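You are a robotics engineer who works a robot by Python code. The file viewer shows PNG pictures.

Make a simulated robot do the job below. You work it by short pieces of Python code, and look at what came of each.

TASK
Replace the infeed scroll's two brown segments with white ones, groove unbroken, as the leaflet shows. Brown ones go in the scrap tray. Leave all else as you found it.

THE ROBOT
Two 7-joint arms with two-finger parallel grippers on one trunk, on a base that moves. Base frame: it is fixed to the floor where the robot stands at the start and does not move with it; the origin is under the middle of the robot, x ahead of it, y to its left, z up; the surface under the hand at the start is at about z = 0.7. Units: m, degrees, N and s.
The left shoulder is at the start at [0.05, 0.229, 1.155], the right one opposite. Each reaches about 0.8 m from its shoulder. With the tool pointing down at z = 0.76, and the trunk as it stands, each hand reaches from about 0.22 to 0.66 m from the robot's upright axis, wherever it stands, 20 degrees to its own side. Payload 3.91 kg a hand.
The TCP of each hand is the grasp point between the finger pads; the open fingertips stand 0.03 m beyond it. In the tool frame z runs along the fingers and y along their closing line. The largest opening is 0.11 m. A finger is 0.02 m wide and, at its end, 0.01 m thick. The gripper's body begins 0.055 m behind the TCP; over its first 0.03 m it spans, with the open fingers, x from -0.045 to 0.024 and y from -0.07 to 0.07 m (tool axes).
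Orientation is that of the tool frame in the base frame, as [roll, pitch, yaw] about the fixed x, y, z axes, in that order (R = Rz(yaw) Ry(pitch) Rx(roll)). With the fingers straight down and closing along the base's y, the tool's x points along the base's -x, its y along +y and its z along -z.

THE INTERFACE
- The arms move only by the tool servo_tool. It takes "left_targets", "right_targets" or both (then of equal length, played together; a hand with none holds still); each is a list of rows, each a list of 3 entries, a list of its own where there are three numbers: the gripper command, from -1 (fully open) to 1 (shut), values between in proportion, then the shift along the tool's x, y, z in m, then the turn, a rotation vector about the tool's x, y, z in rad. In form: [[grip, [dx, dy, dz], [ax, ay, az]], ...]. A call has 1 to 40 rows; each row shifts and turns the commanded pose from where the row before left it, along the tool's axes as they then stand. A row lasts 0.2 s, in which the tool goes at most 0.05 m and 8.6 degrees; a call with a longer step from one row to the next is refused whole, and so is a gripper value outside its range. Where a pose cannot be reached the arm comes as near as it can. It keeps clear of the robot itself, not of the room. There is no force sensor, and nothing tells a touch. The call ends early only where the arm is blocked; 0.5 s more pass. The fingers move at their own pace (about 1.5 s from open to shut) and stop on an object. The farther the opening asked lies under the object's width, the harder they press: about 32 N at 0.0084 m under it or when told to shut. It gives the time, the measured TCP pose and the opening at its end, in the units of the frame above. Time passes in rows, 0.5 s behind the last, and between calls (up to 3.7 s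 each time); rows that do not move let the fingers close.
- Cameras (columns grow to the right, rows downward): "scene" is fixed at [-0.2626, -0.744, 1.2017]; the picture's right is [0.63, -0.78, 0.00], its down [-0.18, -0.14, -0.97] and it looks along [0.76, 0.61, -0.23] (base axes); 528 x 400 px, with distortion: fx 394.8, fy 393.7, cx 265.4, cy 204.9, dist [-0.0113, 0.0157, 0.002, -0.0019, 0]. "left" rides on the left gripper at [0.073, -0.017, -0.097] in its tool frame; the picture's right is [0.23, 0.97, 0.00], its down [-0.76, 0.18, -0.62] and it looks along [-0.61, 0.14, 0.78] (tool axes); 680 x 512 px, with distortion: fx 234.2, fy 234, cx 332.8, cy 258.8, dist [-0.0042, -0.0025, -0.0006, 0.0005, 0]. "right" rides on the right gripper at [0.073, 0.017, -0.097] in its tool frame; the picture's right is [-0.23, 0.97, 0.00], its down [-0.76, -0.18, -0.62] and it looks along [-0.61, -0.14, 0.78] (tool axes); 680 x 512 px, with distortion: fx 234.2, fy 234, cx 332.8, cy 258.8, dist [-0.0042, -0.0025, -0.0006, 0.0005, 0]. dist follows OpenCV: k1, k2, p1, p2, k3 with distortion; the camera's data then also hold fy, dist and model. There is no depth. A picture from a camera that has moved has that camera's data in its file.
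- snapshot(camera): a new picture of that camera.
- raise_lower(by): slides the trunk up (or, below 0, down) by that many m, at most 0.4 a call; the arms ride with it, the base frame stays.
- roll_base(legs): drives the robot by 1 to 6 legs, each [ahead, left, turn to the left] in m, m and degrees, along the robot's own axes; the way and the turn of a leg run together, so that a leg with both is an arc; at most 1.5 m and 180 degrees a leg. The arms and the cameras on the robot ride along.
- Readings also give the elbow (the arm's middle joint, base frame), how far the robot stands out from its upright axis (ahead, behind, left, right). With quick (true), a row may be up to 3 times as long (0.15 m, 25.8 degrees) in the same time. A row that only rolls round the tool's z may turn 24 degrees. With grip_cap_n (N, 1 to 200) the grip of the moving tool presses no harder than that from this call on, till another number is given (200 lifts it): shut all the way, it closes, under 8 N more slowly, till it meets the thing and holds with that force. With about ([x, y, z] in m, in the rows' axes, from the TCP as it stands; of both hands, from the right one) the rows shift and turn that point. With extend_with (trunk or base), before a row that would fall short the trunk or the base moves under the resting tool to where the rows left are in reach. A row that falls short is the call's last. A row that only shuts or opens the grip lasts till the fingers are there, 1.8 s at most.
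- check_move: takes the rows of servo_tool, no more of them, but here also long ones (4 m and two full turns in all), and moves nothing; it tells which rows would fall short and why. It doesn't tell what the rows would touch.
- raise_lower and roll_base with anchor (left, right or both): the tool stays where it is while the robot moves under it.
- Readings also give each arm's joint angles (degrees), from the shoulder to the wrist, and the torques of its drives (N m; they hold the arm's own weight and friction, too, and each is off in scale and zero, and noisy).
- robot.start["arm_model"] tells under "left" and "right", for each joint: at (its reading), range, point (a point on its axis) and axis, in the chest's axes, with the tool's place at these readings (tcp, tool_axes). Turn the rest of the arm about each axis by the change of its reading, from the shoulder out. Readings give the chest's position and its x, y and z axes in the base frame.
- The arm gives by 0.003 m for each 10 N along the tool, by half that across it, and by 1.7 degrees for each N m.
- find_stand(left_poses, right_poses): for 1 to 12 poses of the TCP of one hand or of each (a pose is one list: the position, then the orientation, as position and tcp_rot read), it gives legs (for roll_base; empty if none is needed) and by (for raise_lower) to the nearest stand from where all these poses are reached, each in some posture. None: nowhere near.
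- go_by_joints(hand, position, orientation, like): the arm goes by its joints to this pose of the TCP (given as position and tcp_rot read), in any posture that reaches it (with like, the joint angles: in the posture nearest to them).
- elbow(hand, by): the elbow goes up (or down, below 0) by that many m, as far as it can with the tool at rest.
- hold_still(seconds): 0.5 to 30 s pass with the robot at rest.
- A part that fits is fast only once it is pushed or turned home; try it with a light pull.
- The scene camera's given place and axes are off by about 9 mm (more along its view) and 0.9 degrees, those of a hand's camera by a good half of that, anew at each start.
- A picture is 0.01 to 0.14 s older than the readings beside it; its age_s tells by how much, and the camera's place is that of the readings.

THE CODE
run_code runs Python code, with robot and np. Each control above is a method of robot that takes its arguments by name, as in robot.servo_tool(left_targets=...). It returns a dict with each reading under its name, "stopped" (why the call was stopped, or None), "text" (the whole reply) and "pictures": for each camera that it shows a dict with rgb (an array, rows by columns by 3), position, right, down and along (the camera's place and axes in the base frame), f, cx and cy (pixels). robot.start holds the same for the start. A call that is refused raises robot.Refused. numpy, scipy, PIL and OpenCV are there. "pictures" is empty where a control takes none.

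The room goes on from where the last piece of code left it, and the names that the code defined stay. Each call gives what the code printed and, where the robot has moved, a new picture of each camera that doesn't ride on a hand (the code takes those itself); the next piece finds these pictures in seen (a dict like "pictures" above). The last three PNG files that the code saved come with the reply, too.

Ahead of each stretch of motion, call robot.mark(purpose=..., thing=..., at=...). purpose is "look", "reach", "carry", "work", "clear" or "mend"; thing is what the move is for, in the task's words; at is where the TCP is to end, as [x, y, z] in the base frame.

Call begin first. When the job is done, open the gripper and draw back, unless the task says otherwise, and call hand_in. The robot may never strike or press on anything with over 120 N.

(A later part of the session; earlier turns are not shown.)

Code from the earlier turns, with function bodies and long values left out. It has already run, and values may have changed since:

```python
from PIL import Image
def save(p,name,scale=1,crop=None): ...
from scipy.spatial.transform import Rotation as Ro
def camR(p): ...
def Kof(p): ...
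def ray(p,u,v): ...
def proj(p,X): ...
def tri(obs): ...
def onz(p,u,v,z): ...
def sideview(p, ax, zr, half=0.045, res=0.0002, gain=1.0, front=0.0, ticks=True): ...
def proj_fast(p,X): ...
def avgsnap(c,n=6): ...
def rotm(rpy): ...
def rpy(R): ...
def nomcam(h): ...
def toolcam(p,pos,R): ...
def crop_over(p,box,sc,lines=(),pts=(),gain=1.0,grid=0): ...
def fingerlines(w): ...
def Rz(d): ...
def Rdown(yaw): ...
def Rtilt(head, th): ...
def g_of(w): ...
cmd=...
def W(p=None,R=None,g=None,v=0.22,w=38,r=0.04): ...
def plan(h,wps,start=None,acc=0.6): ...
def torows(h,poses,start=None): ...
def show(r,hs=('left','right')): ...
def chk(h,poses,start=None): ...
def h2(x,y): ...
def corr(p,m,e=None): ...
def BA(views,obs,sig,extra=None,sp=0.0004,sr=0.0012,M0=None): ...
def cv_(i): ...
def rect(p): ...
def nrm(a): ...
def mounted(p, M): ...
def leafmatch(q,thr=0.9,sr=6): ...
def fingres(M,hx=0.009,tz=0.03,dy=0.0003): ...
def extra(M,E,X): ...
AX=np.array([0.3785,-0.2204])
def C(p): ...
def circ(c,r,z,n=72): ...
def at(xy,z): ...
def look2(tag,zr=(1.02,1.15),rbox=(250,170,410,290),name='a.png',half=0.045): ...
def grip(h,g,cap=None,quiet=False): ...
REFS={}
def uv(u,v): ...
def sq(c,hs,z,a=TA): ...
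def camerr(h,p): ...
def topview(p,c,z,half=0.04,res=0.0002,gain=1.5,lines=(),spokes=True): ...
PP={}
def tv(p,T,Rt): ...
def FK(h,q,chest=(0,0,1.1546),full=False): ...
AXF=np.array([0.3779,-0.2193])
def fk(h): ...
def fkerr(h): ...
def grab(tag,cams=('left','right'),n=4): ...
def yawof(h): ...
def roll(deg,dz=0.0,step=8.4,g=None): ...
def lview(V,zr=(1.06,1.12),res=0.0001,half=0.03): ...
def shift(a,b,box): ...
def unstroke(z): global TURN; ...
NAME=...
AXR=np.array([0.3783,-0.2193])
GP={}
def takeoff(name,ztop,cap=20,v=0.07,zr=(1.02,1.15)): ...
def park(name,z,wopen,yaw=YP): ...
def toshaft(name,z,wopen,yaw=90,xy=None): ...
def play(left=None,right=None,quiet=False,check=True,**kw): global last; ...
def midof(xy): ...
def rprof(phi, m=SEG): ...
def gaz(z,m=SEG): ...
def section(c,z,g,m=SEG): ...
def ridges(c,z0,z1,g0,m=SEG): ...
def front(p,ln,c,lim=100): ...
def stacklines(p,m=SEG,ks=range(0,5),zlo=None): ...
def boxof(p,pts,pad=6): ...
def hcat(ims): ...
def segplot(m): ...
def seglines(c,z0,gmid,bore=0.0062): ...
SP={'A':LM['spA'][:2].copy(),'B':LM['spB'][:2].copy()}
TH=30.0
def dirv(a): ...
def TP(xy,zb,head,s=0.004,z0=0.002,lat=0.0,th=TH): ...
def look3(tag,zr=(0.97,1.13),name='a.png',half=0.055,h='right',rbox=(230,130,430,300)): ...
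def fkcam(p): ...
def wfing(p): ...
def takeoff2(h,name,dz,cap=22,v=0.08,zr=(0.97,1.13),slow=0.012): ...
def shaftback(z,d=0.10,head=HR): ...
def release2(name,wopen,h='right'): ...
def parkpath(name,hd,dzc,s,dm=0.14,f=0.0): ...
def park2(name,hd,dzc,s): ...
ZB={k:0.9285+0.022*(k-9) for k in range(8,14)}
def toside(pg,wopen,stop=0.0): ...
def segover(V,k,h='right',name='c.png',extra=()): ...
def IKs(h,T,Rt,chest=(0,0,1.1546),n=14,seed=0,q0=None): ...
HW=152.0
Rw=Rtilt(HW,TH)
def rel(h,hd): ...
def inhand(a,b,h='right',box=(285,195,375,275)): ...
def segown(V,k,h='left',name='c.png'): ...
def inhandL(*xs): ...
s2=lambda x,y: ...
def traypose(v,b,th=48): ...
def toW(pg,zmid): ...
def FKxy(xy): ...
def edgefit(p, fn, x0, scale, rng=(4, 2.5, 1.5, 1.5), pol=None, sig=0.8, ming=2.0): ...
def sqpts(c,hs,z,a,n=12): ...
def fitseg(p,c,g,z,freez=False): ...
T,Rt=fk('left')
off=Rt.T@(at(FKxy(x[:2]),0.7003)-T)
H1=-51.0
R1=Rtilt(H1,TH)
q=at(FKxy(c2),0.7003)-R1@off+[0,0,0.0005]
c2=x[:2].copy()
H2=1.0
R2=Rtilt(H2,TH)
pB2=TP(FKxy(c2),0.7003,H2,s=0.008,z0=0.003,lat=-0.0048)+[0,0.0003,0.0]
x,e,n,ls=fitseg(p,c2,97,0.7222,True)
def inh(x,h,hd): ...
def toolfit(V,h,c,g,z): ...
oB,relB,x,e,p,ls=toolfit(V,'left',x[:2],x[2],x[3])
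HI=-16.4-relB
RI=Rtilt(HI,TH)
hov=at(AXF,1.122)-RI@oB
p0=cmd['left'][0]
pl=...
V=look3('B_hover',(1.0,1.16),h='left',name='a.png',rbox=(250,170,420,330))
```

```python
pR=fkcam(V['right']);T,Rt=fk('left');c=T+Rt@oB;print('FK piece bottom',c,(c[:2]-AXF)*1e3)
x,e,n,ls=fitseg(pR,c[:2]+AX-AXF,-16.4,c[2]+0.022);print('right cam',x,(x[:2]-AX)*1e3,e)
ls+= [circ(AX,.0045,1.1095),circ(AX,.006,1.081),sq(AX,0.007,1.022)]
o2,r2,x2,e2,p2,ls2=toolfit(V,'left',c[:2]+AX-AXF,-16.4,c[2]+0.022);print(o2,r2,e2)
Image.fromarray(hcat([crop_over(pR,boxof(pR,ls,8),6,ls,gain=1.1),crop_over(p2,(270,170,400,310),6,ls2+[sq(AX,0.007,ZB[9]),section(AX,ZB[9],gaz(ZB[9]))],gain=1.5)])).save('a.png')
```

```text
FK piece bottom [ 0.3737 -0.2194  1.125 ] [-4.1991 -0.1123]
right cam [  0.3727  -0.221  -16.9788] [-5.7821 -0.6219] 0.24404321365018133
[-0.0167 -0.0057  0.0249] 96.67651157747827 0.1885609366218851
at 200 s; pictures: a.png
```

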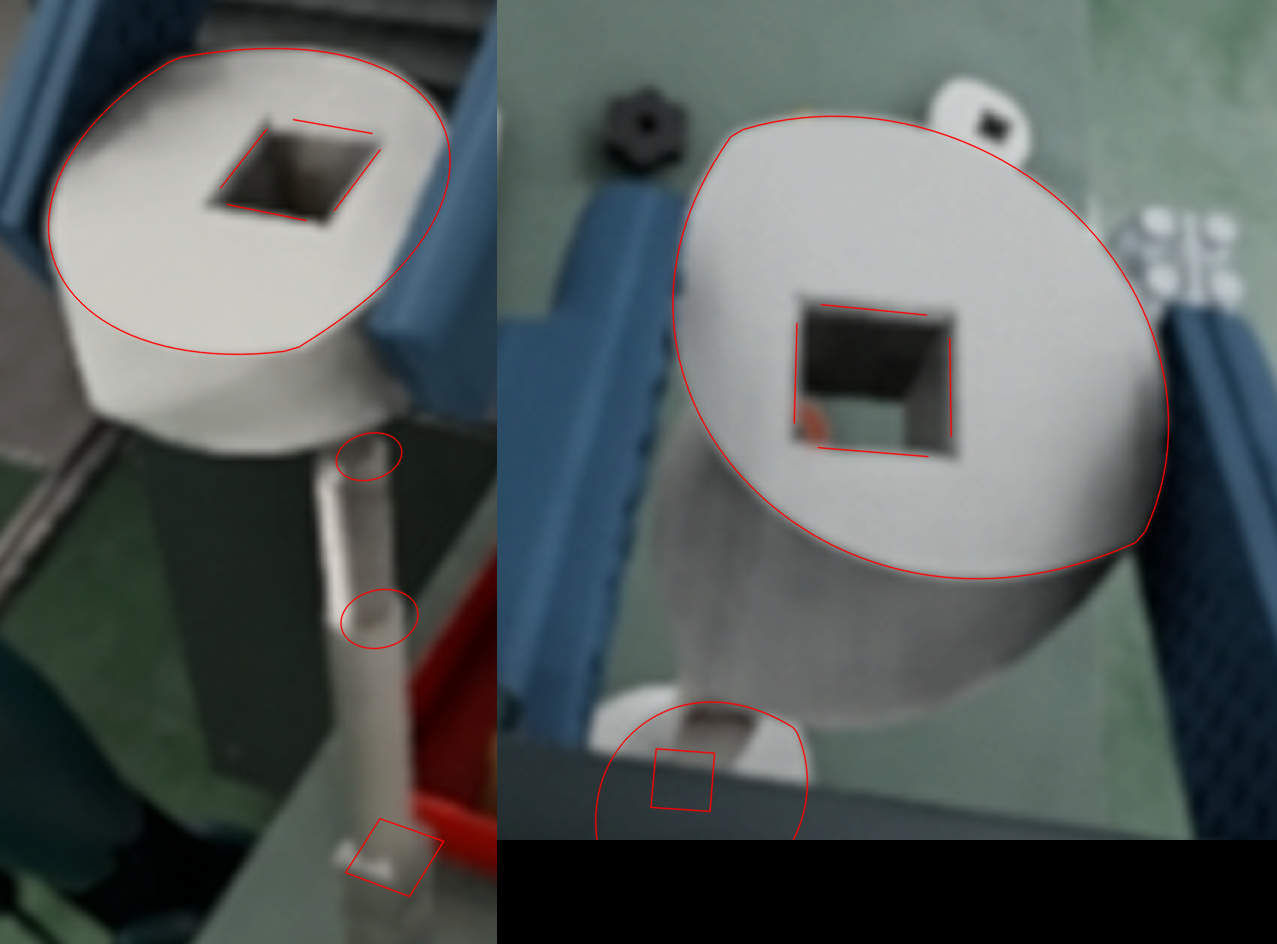

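```python
oB=(oB+o2)/2;relB=96.2;HI=-16.4-relB-0.3;RI=Rtilt(HI,TH)
def piece(h,o):
    T,Rt=fk(h);c=T+Rt@o;print('piece off axis',np.round((c[:2]-AXF)*1e3,1),'bottom %.4f'%c[2],'rot err',np.round(np.degrees(Ro.from_matrix(Rt@cmd[h][1].T).as_rotvec()),2),'cmd z-FK z %.1f'%((cmd[h][0][2]-T[2])*1e3));return c
tgt=at(AXF,1.114)-RI@oB+[0.0038,0.0002,0]
play(plan('left',[W(tgt,RI,v=0.04)]));c=piece('left',oB)
d=AXF-c[:2];assert np.linalg.norm(d)<0.0025
play(plan('left',[W(cmd['left'][0]+np.r_[d*0.7,1.087-c[2]],v=0.04)]));c=piece('left',oB)
def bore_view(V,h,o,name='a.png',gain=1.5):
    T,Rt=V[h]['fk'];c=T+Rt@o;p=fkcam(V[h]);cc=c[:2]+AX-AXF
    ls=[circ(cc,.0045,1.1095),circ(cc,.006,1.081),sq(cc,0.0076,c[2]+.022)]
    Image.fromarray(crop_over(p,(290,180,390,280),9,ls,gain=gain,grid=10)).save(name)
V=grab('B_stud',('left','right'));bore_view(V,'left',oB)
```

```text
left pos [ 0.3792 -0.2048  1.1389] err mm [-2.3 -0.1 -1.8] rot err [ 0.15 -0.17  0.57] w 0.0489 
   q [125.8, -2.4, -121.7, 81.2, 21.1, 43.9, -89.1] tq [16.22, 4.09, 4.32, -3.99, 0.52, -0.15, 0.04] elb [0.3057, 0.2006, 1.3285]
t 200.8 chest [-0.0019, 0.0001, 1.1554] stopped None
piece off axis [-0.7  0.3] bottom 1.1126 rot err [ 0.15 -0.11  0.32] cmd z-FK z 1.4
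left pos [ 0.3805 -0.2052  1.1143] err mm [-1.4 -0.2 -0.8] rot err [ 0.15 -0.17  0.37] w 0.0489 
   q [122.7, -2.5, -121.9, 81.7, 19.9, 41.9, -90.9] tq [16.13, 3.04, 4.32, -4.01, 0.52, -0.05, 0.06] elb [0.3179, 0.1977, 1.3115]
t 202.1 chest [-0.002, 0.0001, 1.1554] stopped None
piece off axis [ 1.3 -0.3] bottom 1.0887 rot err [ 0.1  -0.14  0.39] cmd z-FK z -0.4
at 202 s; pictures: scene, a.png
```

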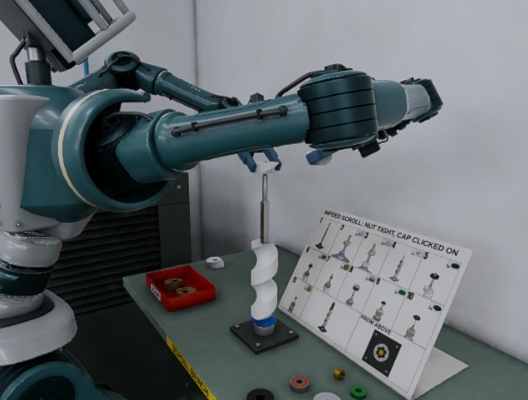

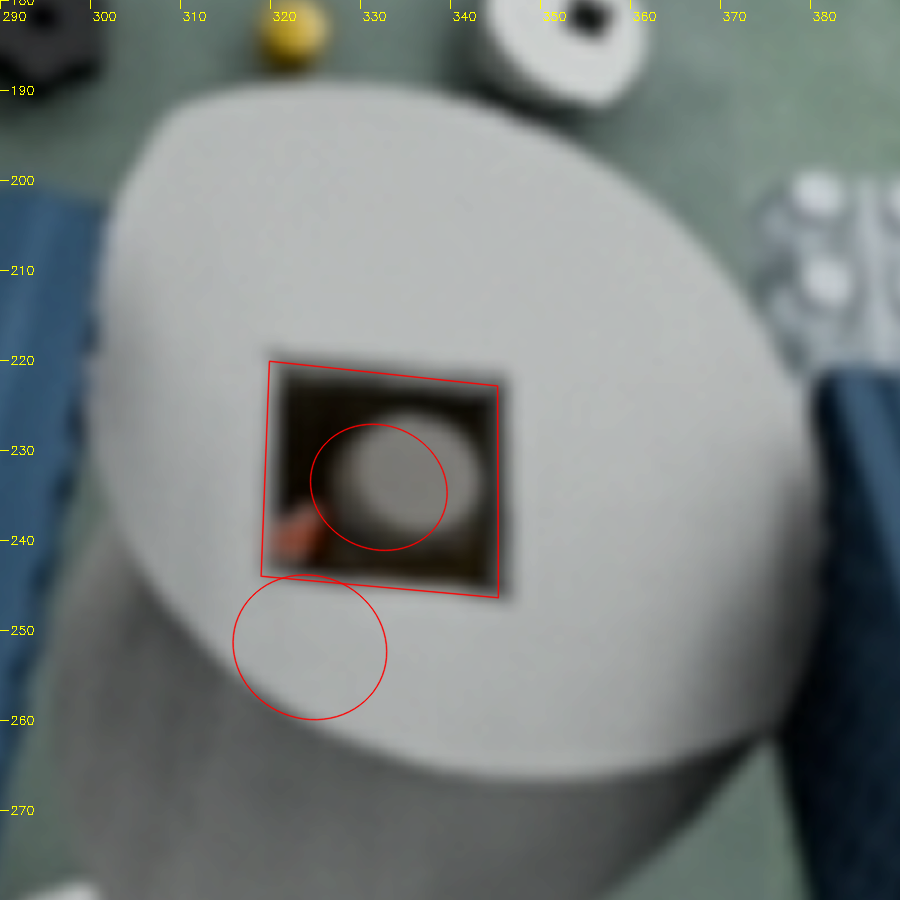

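```python
robot.mark(purpose='work',thing=NAME['nB'],at=list(at(AXF,ZB[9])-RI@oB))
p=cmd['left'][0]+[-0.0016,-0.0003,0]
play(plan('left',[W(p+[0,0,-0.002],v=0.015,r=0.001),W(p+[0,0,-0.014],v=0.03),W(p+[0,0,-0.056],v=0.06)]));c=piece('left',oB)
V=grab('B_round',('left','right','scene'))
p=fkcam(V['left']);cc=c[:2]+AX-AXF
a=crop_over(p,(280,160,410,310),6,[circ(cc,.006,1.081),circ(cc,.006,c[2]+.022),sq(cc,0.0076,c[2]+.022,HI+relB)],gain=1.5,grid=10)
Image.fromarray(hcat([a,sideview(C(V['scene']),AX,(0.9,1.08),gain=1.3)])).save('a.png')
```

```text
left pos [ 0.3776 -0.2046  1.0605] err mm [-2.7  0.7  1.4] rot err [ 0.16 -0.12  0.29] w 0.0489 
   q [116.3, -2.7, -123.1, 83.7, 18.8, 37.2, -96.1] tq [15.95, 3.27, 4.37, -2.97, 0.43, 0.01, 0.01] elb [0.3303, 0.2004, 1.2839]
t 203.9 chest [-0.0019, 0.0, 1.1554] stopped None
piece off axis [-2.2  0.8] bottom 1.0336 rot err [ 0.13 -0.08  0.35] cmd z-FK z -1.2
at 204 s; pictures: scene, a.png
```

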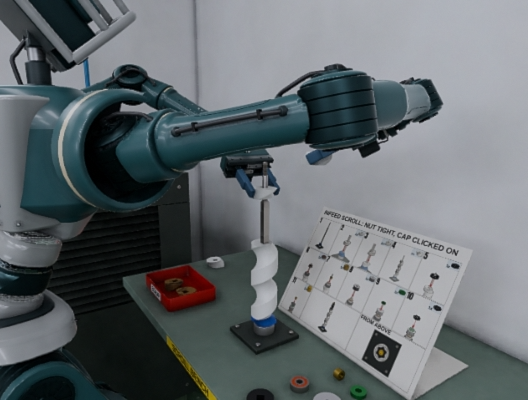

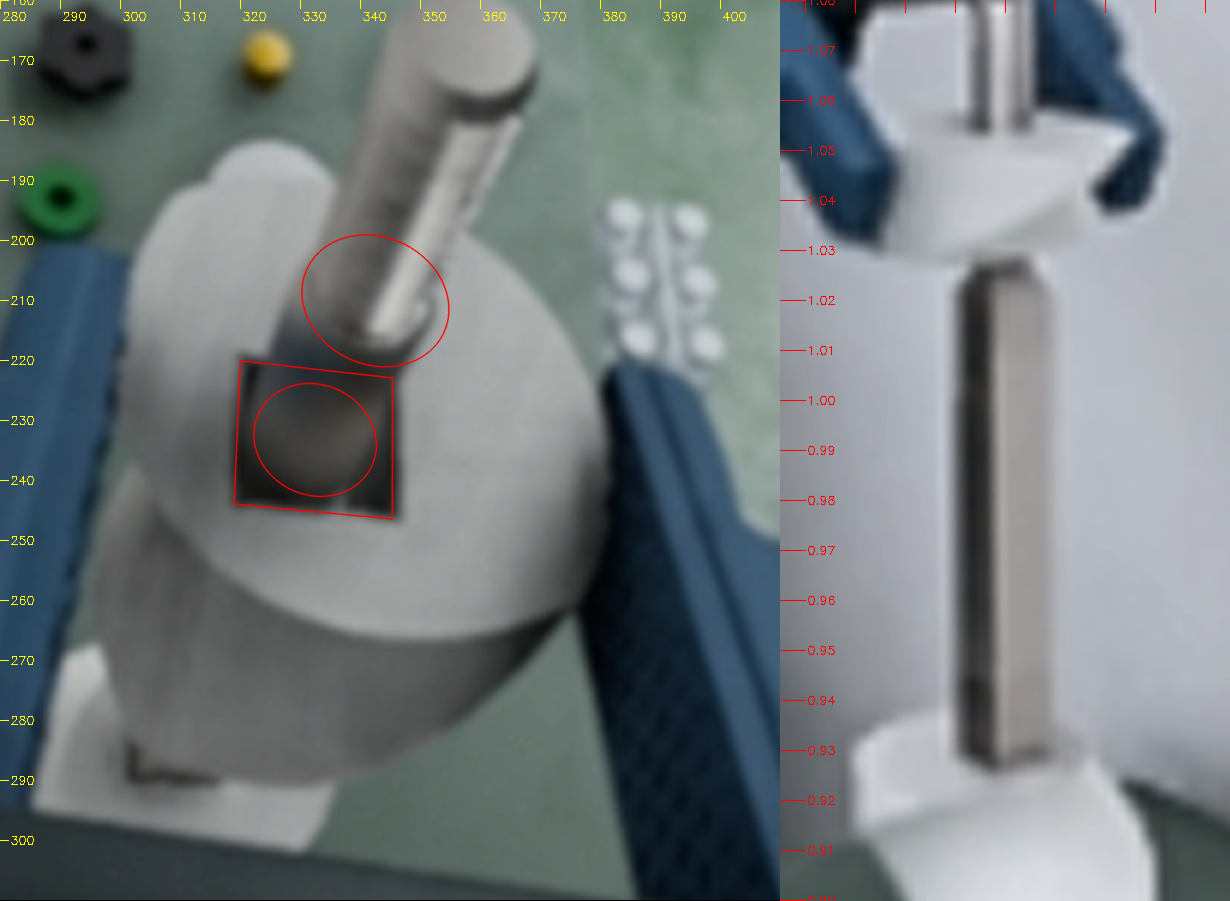

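```python
p=cmd['left'][0]+[0.0009,-0.0003,0]
play(plan('left',[W(p+[0,0,-0.003],v=0.015,r=0.001),W(p+[0,0,-0.018],v=0.018)]));c=piece('left',oB)
assert c[2]<1.019
dz=ZB[9]+0.003-c[2]
play(plan('left',[W(cmd['left'][0]+[0,0,dz],v=0.055)]));c=piece('left',oB)
V=grab('B_low',('left','right','scene'))
o2,r2,x2,e2,p2,ls2=toolfit(V,'left',AX,-16.4,c[2]+0.022);print(o2,oB,r2,e2)
Image.fromarray(hcat([crop_over(p2,(270,160,410,310),5,ls2,gain=1.5),sideview(C(V['scene']),AX,(0.86,1.01),gain=1.3)])).save('a.png')
```

```text
left pos [ 0.3785 -0.2047  1.0409] err mm [-2.7  0.9 -0.2] rot err [0.11 0.01 0.21] w 0.0489 
   q [113.4, -3.2, -123.5, 82.7, 17.8, 36.6, -97.4] tq [16.76, 3.33, 4.32, -4.32, 0.41, -0.67, -0.01] elb [0.3376, 0.1951, 1.2671]
t 205.4 chest [-0.0023, 0.0002, 1.1554] stopped None
piece off axis [-0.7 -0.2] bottom 1.0139 rot err [0.14 0.07 0.21] cmd z-FK z 0.5
left pos [ 0.3798 -0.2045  0.9575] err mm [-1.4  1.1 -1.2] rot err [0.13 0.05 0.13] w 0.0489 
   q [102.4, -4.8, -126.2, 79.5, 16.3, 33.4, -105.0] tq [17.4, 2.66, 4.36, -4.37, 0.37, -0.76, 0.0] elb [0.355, 0.1874, 1.2095]
t 207.4 chest [-0.0004, -0.0001, 1.1542] stopped None
piece off axis [ 1.2 -0.2] bottom 0.9304 rot err [0.09 0.07 0.12] cmd z-FK z 1.6
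[-0.0166 -0.0058  0.0248] [-0.0165 -0.0058  0.0247] 95.99457535311323 0.18649910423060145
at 207 s; pictures: scene, a.png
```

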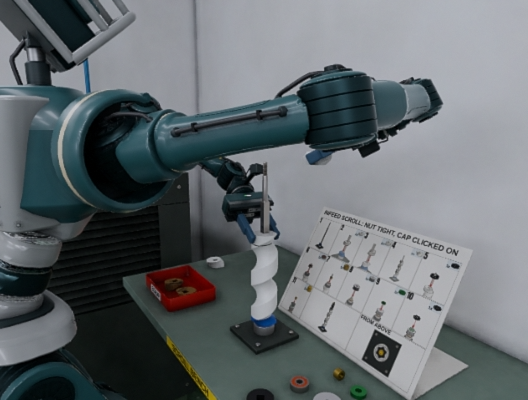

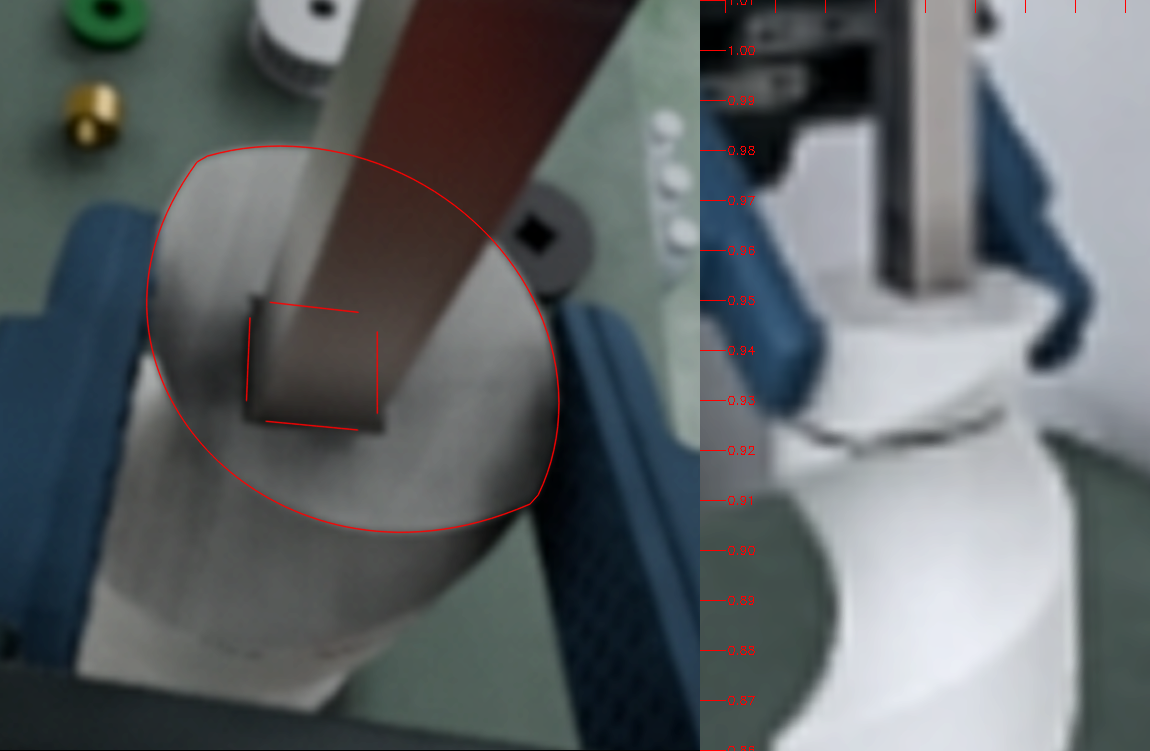

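```python
play(plan('left',[W(cmd['left'][0]+[-0.0005,0,-0.0042],v=0.015)]));c=piece('left',oB)
robot.mark(purpose='clear',thing=NAME['nB'],at=list(cmd['left'][0]-dirv(HI)*0.12))
grip('left',g_of(0.082),quiet=True)
Vb=grab('B_seated',('left','scene'))
HA=234-270.0+4   # groove on the right, a few degrees toward the top edge
HA=-39.0
pA=TP(FKxy(SP['A']),0.7003,HA,s=0.005,z0=0.003,lat=0.0048);preA=pA-dirv(HA)*0.02+[0,0,0.04]
p0=cmd['left'][0]
pl=plan('left',[W(p0-dirv(HI)*0.03+[0,0,0.005],v=0.08,r=0.01),W(p0-dirv(HI)*0.13+[0,0,0.0],r=0.06),W(preA,Rtilt(HA,TH),g_of(0.084))])
T10,R10=REFS['s10_on']['right']['fk'];o10=R10.T@(at(AXF,ZB[10])-T10)
hov=at(AXF,1.121)-Rw@o10+[0.0008,0.0015,0]
pr=[tuple(cmd['right'])]*5+plan('right',[W(hov,Rw,v=0.12)])
robot.mark(purpose='carry',thing=NAME['s10'],at=list(GP['s10'][0]))
play(pl,pr);c=piece('right',o10);fkerr('left')
V=grab('s10_hover',('left','right','scene'));VA=V
Image.fromarray(hcat([sideview(C(V['scene']),AX,(0.86,1.16),gain=1.3,res=0.0003,half=0.06),crop_over(V['right'],(260,170,400,320),6,gain=1.3,grid=20)])).save('a.png')
```

```text
left pos [ 0.3789 -0.2043  0.955 ] err mm [-1.8  1.3  0.5] rot err [ 0.  -0.   0.2] w 0.0489 
   q [102.1, -4.9, -126.2, 79.2, 16.2, 33.4, -105.1] tq [16.59, 2.69, 4.0, -3.72, 0.28, -0.89, -0.01] elb [0.351, 0.1848, 1.2041]
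t 207.9 chest [-0.0007, 0.0002, 1.1543] stopped None
piece off axis [ 1.5 -0.5] bottom 0.9290 rot err [0.04 0.04 0.15] cmd z-FK z -1.2
left pos [0.5775 0.2123 0.7684] err mm [2.5 2.3 1.4] rot err [ 0.01 -0.14 -0.23] w 0.0831 
   q [55.8, 47.9, -93.2, 77.2, 17.6, 4.0, -128.0] tq [15.01, 3.58, 5.2, 2.48, 0.07, 0.43, 0.02] elb [0.2316, 0.4493, 1.0308]
right pos [ 0.3899 -0.2289  1.1451] err mm [-0.7 -0.4 -1.9] rot err [ 0.14  0.15 -0.09] w 0.0504 
   q [120.4, 43.1, -123.6, 78.7, -13.8, 115.3, -114.7] tq [13.32, -2.58, 6.38, -1.91, 0.78, 0.34, 0.03] elb [0.2598, -0.4287, 1.2657]
t 212.3 chest [0.0003, -0.0002, 1.1557] stopped None
piece off axis [-1.2  1.8] bottom 1.1198 rot err [ 0.12  0.05 -0.02] cmd z-FK z 1.2
left FK [0.5769 0.2127 0.7691] -cmd [1.9 2.7 2.2] [ 0.08 -0.17 -0.14] -axis [199. 432.]
at 212 s; pictures: scene, a.png
```

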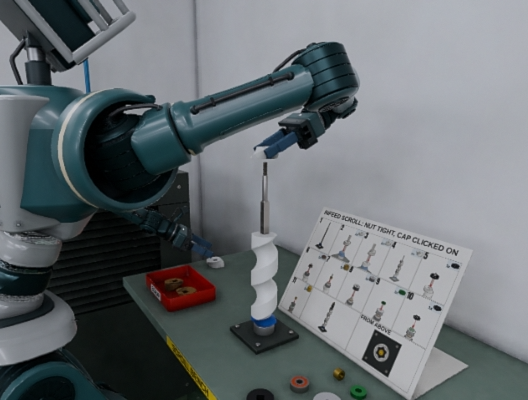

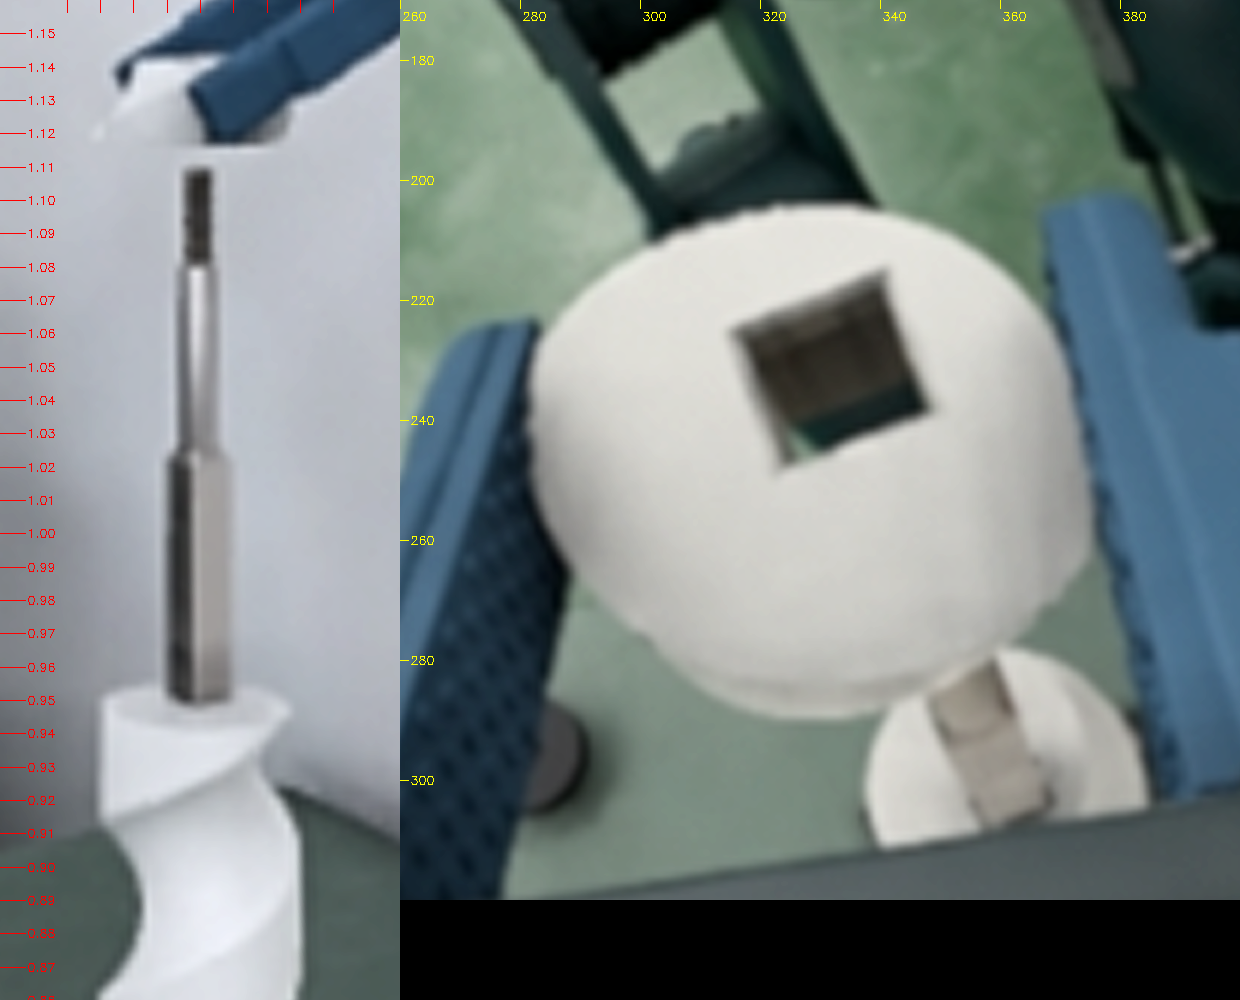

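```python
o10f,r10,x,e,p,ls=toolfit(V,'right',c[:2]+AX-AXF,73.6,c[2]+0.022);print(o10f,o10,r10,e)
robot.mark(purpose='work',thing=NAME['s10'],at=list(GP['s10'][0]))
p=cmd['right'][0]+np.r_[(AXF-c[:2])*0.9,0]
play(right=plan('right',[W(p+[0,0,-0.005],v=0.025,r=0.002),W(p+[0,0,1.087-c[2]],v=0.04)]));c=piece('right',o10)
def bore_view(V,h,o,g,name='a.png',gain=1.3):
    T,Rt=V[h]['fk'];c=T+Rt@o;p=fkcam(V[h]);cc=c[:2]+AX-AXF
    ls=[circ(cc,.0045,1.1095),circ(cc,.006,1.081),sq(cc,0.0076,c[2]+.022,g)]
    Image.fromarray(hcat([crop_over(p,(285,180,385,280),8,ls,gain=gain,grid=10),sideview(C(V['scene']),AX,(0.98,1.14),gain=1.3)])).save(name)
V=grab('s10_stud',('right','scene'));bore_view(V,'right',o10f,73.6)
```

```text
[-0.0132  0.0043  0.0265] [-0.0148  0.0039  0.0265] 278.8987688178739 0.20403113157725883
right pos [ 0.3908 -0.2318  1.1127] err mm [-0.9 -1.6 -1.5] rot err [ 0.14  0.15 -0.09] w 0.0504 
   q [117.8, 43.3, -125.3, 79.2, -16.3, 113.0, -118.2] tq [13.04, -1.94, 6.36, -1.52, 0.72, 0.34, 0.01] elb [0.2677, -0.4304, 1.2534]
t 213.8 chest [-0.0012, 0.0008, 1.1543] stopped None
piece off axis [-0.3 -0.7] bottom 1.0867 rot err [ 0.01  0.06 -0.02] cmd z-FK z 1.4
at 214 s; pictures: scene, a.png
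```

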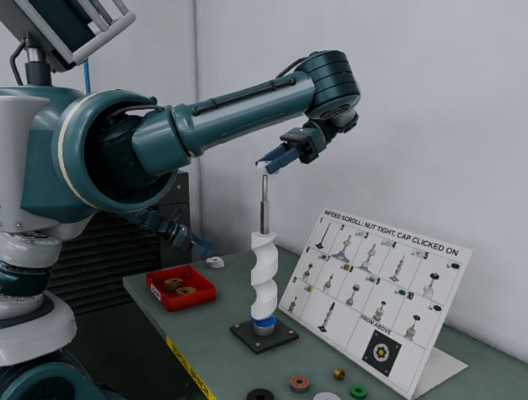

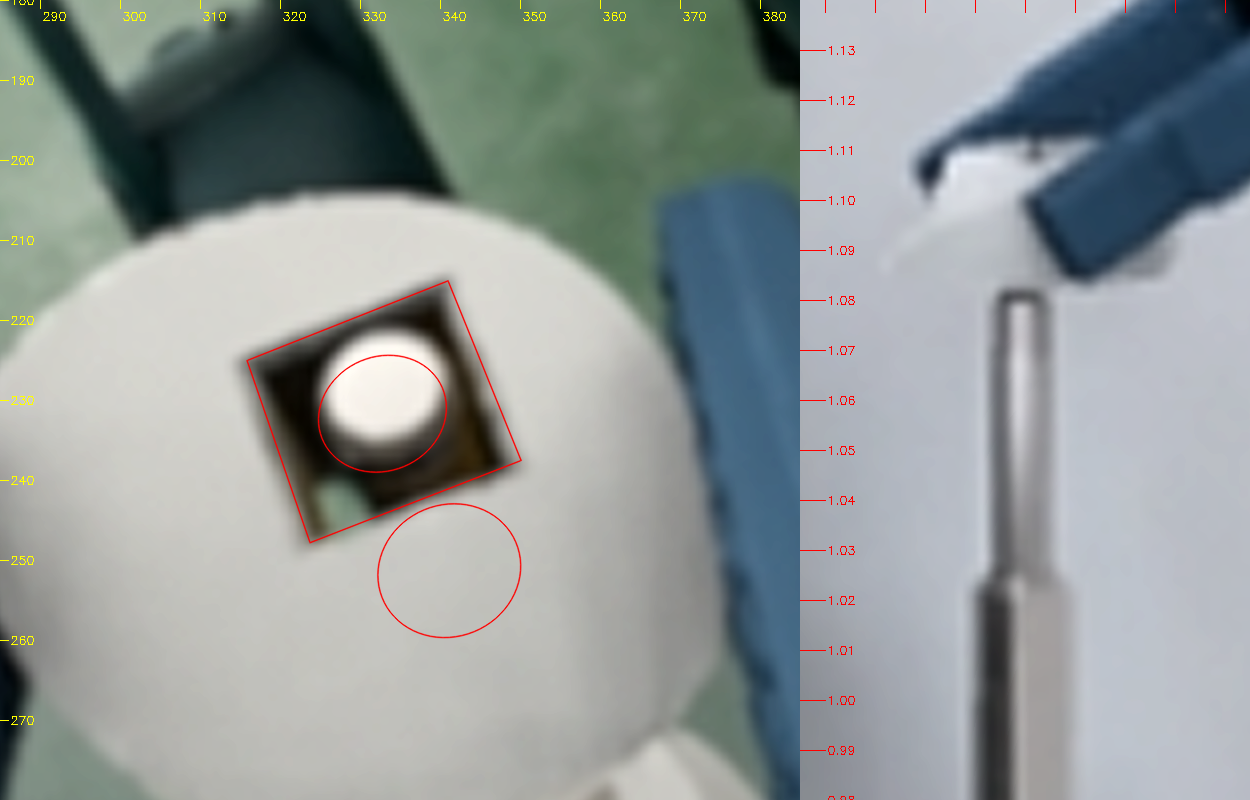

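```python
p=cmd['right'][0]+dirv(HW)*0.0016-dirv(HW+90)*0.0008
play(right=plan('right',[W(p+[0,0,-0.001],v=0.012,r=0.0005),W(p+[0,0,-0.014],v=0.025),W(p+[0,0,-0.054],v=0.06)]));c=piece('right',o10)
def round_view(V,h,o,g,name='a.png',gain=1.3,H=0.022):
    T,Rt=V[h]['fk'];c=T+Rt@o;p=fkcam(V[h]);cc=c[:2]+AX-AXF
    ls=[circ(cc,.006,1.081),circ(cc,.006,c[2]+H),sq(cc,0.0076,c[2]+H,g),circ(cc,.0045,1.1095)]
    Image.fromarray(hcat([crop_over(p,(275,155,385,275),7,ls,gain=gain,grid=10),sideview(C(V['scene']),AX,(0.92,1.08),gain=1.3)])).save(name)
V=grab('s10_round',('right','scene'));round_view(V,'right',o10f,73.6)
```

```text
right pos [ 0.388  -0.2311  1.0593] err mm [-2.6 -2.4 -0.9] rot err [ 0.14  0.04 -0.07] w 0.0504 
   q [112.5, 44.0, -126.3, 81.0, -20.3, 107.9, -122.3] tq [12.92, -1.16, 5.98, -1.17, 0.46, 0.63, 0.02] elb [0.2725, -0.4305, 1.2329]
t 215.6 chest [0.0005, 0.0013, 1.1547] stopped None
piece off axis [-1.1  0.3] bottom 1.0335 rot err [ 0.13 -0.   -0.17] cmd z-FK z 0.7
at 216 s; pictures: scene, a.png
```

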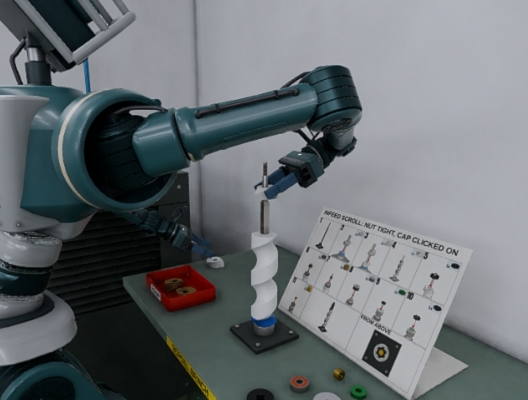

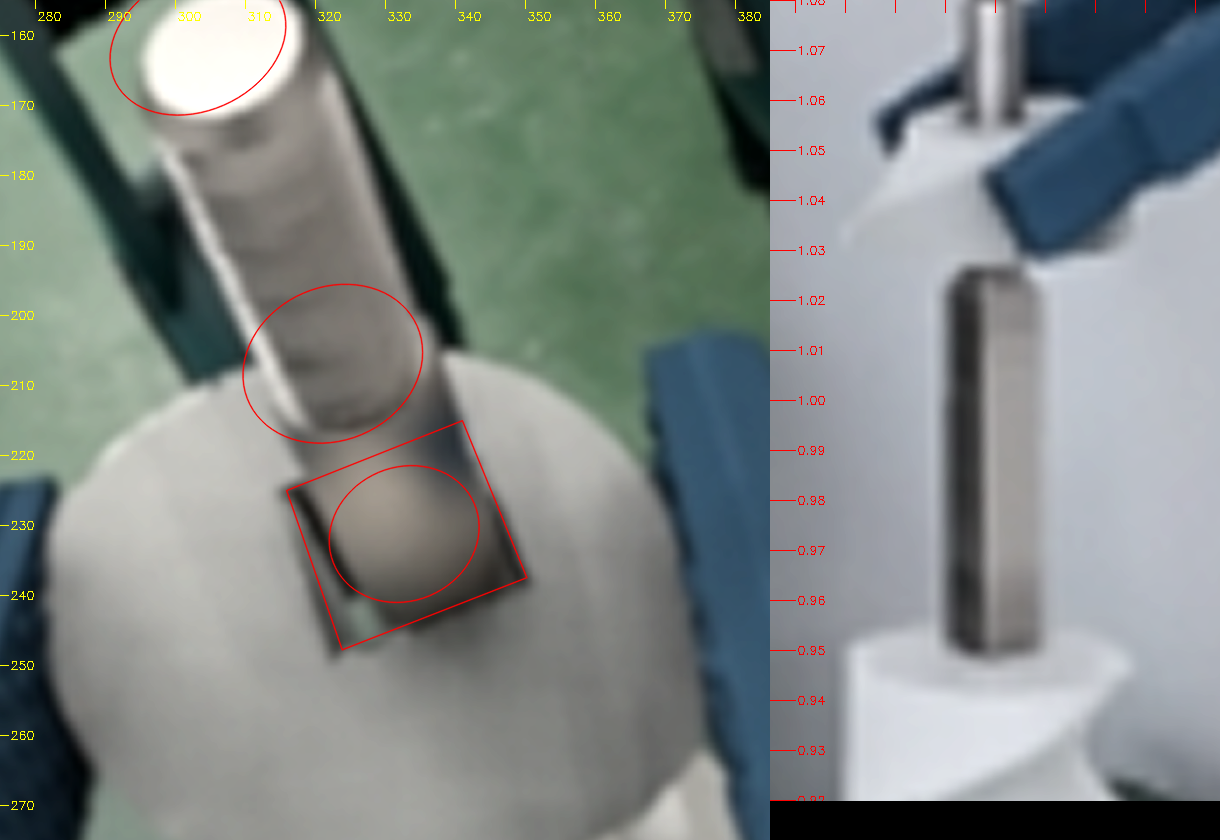

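```python
def downsquare(h,o,zb,corr,stop=0.002):
    p=cmd[h][0]+corr
    play(**{h:plan(h,[W(p+[0,0,-0.003],v=0.015,r=0.001),W(p+[0,0,-0.018],v=0.018)])},quiet=True);c=piece(h,o)
    assert c[2]<1.0195 and cmd[h][0][2]-fk(h)[0][2]>-0.0035
    play(**{h:plan(h,[W(cmd[h][0]+[0,0,zb+stop+0.006-c[2]],v=0.055),W(cmd[h][0]+[0,0,zb+stop-c[2]],v=0.025)])});return piece(h,o)
c=downsquare('right',o10,ZB[10],-dirv(HW+90)*0.0011-dirv(HW)*0.0003)
V=grab('s10_low',('right','scene'))
Image.fromarray(hcat([inhand(REFS['s10_on'],V),sideview(C(V['scene']),AX,(0.88,1.02),gain=1.3)])).save('a.png')
```

```text
piece off axis [ 0.1 -0.1] bottom 1.0164 rot err [ 0.13  0.09 -0.09] cmd z-FK z -0.2
right pos [ 0.3901 -0.2294  0.9779] err mm [-1.3 -1.5 -0.4] rot err [ 0.09  0.06 -0.09] w 0.0504 
   q [102.4, 42.3, -126.2, 78.3, -25.6, 102.3, -128.4] tq [14.1, -0.94, 6.47, -0.79, 0.87, 0.31, 0.09] elb [0.2855, -0.427, 1.1932]
t 218.6 chest [0.0001, -0.0005, 1.1536] stopped None
piece off axis [0.5 0.2] bottom 0.9524 rot err [0.12 0.02 0.02] cmd z-FK z -0.1
at 219 s; pictures: scene, a.png
```

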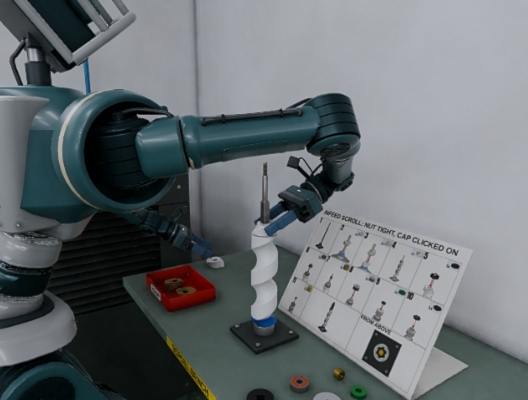

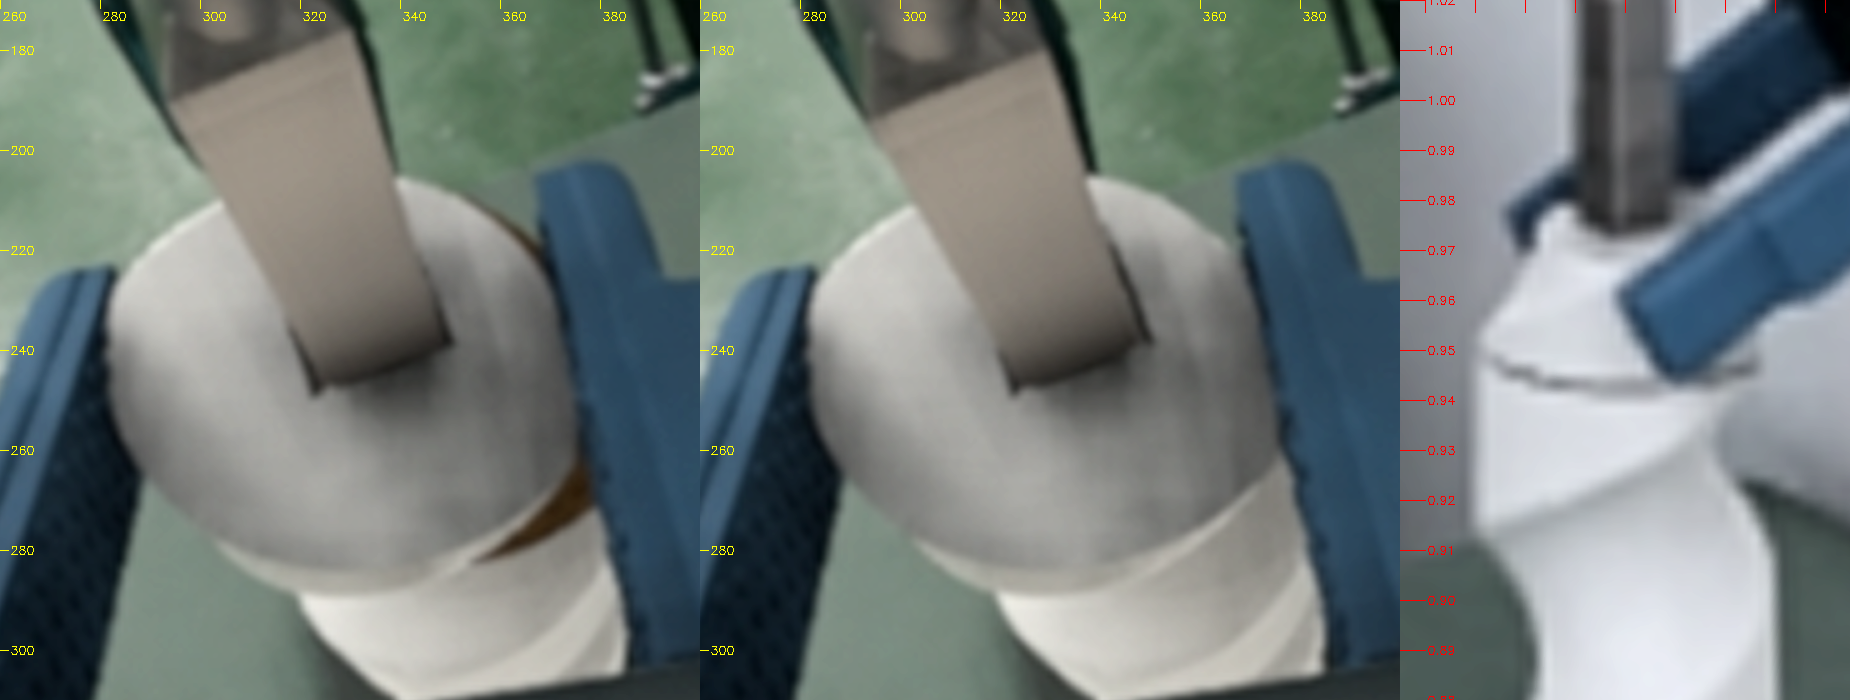

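```python
play(right=plan('right',[W(cmd['right'][0]+[0,0,-0.0038],v=0.015)]));c=piece('right',o10)
robot.mark(purpose='clear',thing=NAME['s10'],at=list(PP['s12'][0]+[0,0,0.07]))
grip('right',g_of(0.082),quiet=True)
VA=grab('A_pre',('left',));p=fkcam(VA['left'])
xA,e,n,ls=fitseg(p,SP['A'],234,0.7222,True);print(xA,e,n)
Image.fromarray(crop_over(p,boxof(p,ls,30),6,ls,gain=1.6,grid=20)).save('a.png')
q12,R12=PP['s12'];p0=cmd['right'][0]
wr=[W(at(p0,1.003),v=0.08,r=0.004),W(TP(AXR,0.985,118),Rtilt(118,TH),v=0.1,r=0.005),W(TP(AXR,0.985,100)-dirv(100)*0.13,Rtilt(95,TH),v=0.16,r=0.06),W(q12+[0,0,0.07],R12,g_of(0.08),r=0.04),W(q12+[0,0,0.012],v=0.12),W(q12,v=0.03)]
pr=plan('right',wr);print(len(pr));chk('right',pr)
```

```text
right pos [ 0.3898 -0.2297  0.9756] err mm [-1.6 -1.8  1.1] rot err [ 0.09  0.18 -0.1 ] w 0.0504 
   q [101.9, 42.2, -126.1, 78.0, -25.7, 102.3, -128.6] tq [11.68, -1.71, 5.17, -1.23, 0.14, -0.22, -0.07] elb [0.2859, -0.4268, 1.1939]
t 219.3 chest [-0.0002, -0.0003, 1.1539] stopped None
piece off axis [0.2 0.3] bottom 0.9500 rot err [0.18 0.2  0.01] cmd z-FK z -1.4
[  0.6033   0.1847 236.5676   0.7234] 0.1045067381742475 159
25
every row is in reach
at 220 s; pictures: scene, a.png
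```

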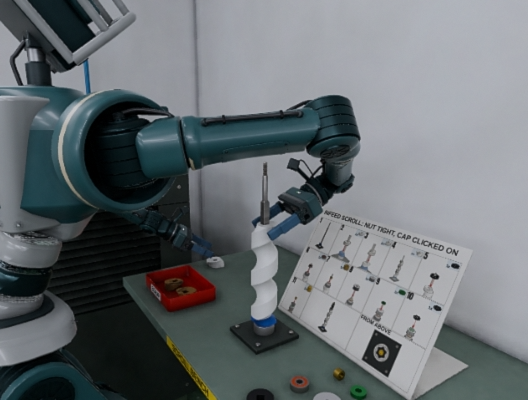

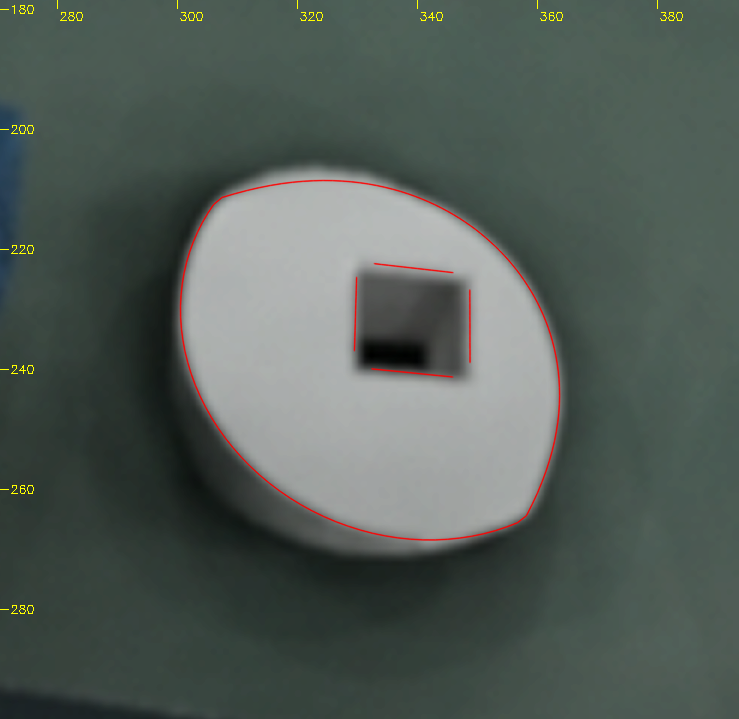

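```python
RA=Rtilt(HA,TH);pA=TP(FKxy(xA[:2]),0.7008,HA,s=0.005,z0=0.003,lat=0.0048)+[-0.001,-0.0018,0]
pl=plan('left',[W(pA-dirv(HA)*0.003+[0,0,0.012],v=0.07,r=0.005),W(pA,None,g_of(0.078),v=0.04)])
pl=[tuple(cmd['left'])]*(len(pr)-len(pl))+pl
robot.mark(purpose='reach',thing=NAME['nA'],at=list(pA))
play(pl,pr);fkerr('left');fkerr('right')
V=grab('A_pre2',('left','right','scene'));p=fkcam(V['left'])
xA,e,n,ls=fitseg(p,xA[:2],xA[2],0.7222,True);print(xA,e,n);inh(xA,'left',HA)
Image.fromarray(hcat([crop_over(p,boxof(p,ls,30),4.5,ls,gain=1.6,grid=20),sideview(C(V['scene']),AX,(0.85,1.03),gain=1.3,res=0.00025)])).save('a.png')
Image.fromarray(inhand(REFS['s12_rel'],V)).save('b.png')
```

```text
left pos [0.5918 0.201  0.7282] err mm [-0.5  3.2  0.7] rot err [-0.05 -0.22  0.27] w 0.0781 
   q [51.4, 39.8, -90.4, 64.8, 16.7, 8.2, -129.5] tq [15.17, 2.61, 4.52, 2.06, 0.13, 0.5, 0.02] elb [0.2454, 0.4139, 0.9978]
right pos [ 0.1433 -0.5374  0.7261] err mm [-0.3 -1.6 -1.4] rot err [ 0.1  -0.04 -0.21] w 0.0803 
   q [130.0, 138.5, -146.8, 65.1, -46.2, 76.6, -122.7] tq [-3.24, -7.27, 5.44, 2.3, 0.66, 0.33, 0.03] elb [-0.111, -0.4426, 1.0012]
t 225.5 chest [0.0003, 0.0003, 1.1541] stopped None
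left FK [0.593  0.2007 0.7266] -cmd [ 0.7  2.9 -0.9] [-0.05 -0.22  0.26] -axis [215.1 420. ]
right FK [ 0.1438 -0.5364  0.725 ] -cmd [ 0.2 -0.7 -2.5] [ 0.12  0.01 -0.26] -axis [-234.1 -317.1]
[  0.6036   0.1845 237.3193   0.7212] 0.11596165105396691 154
hand from bore: fwd -17.3 lat 5.4, above top 5.5, groove rel 276.0
at 225 s; pictures: scene, a.png, b.png
```

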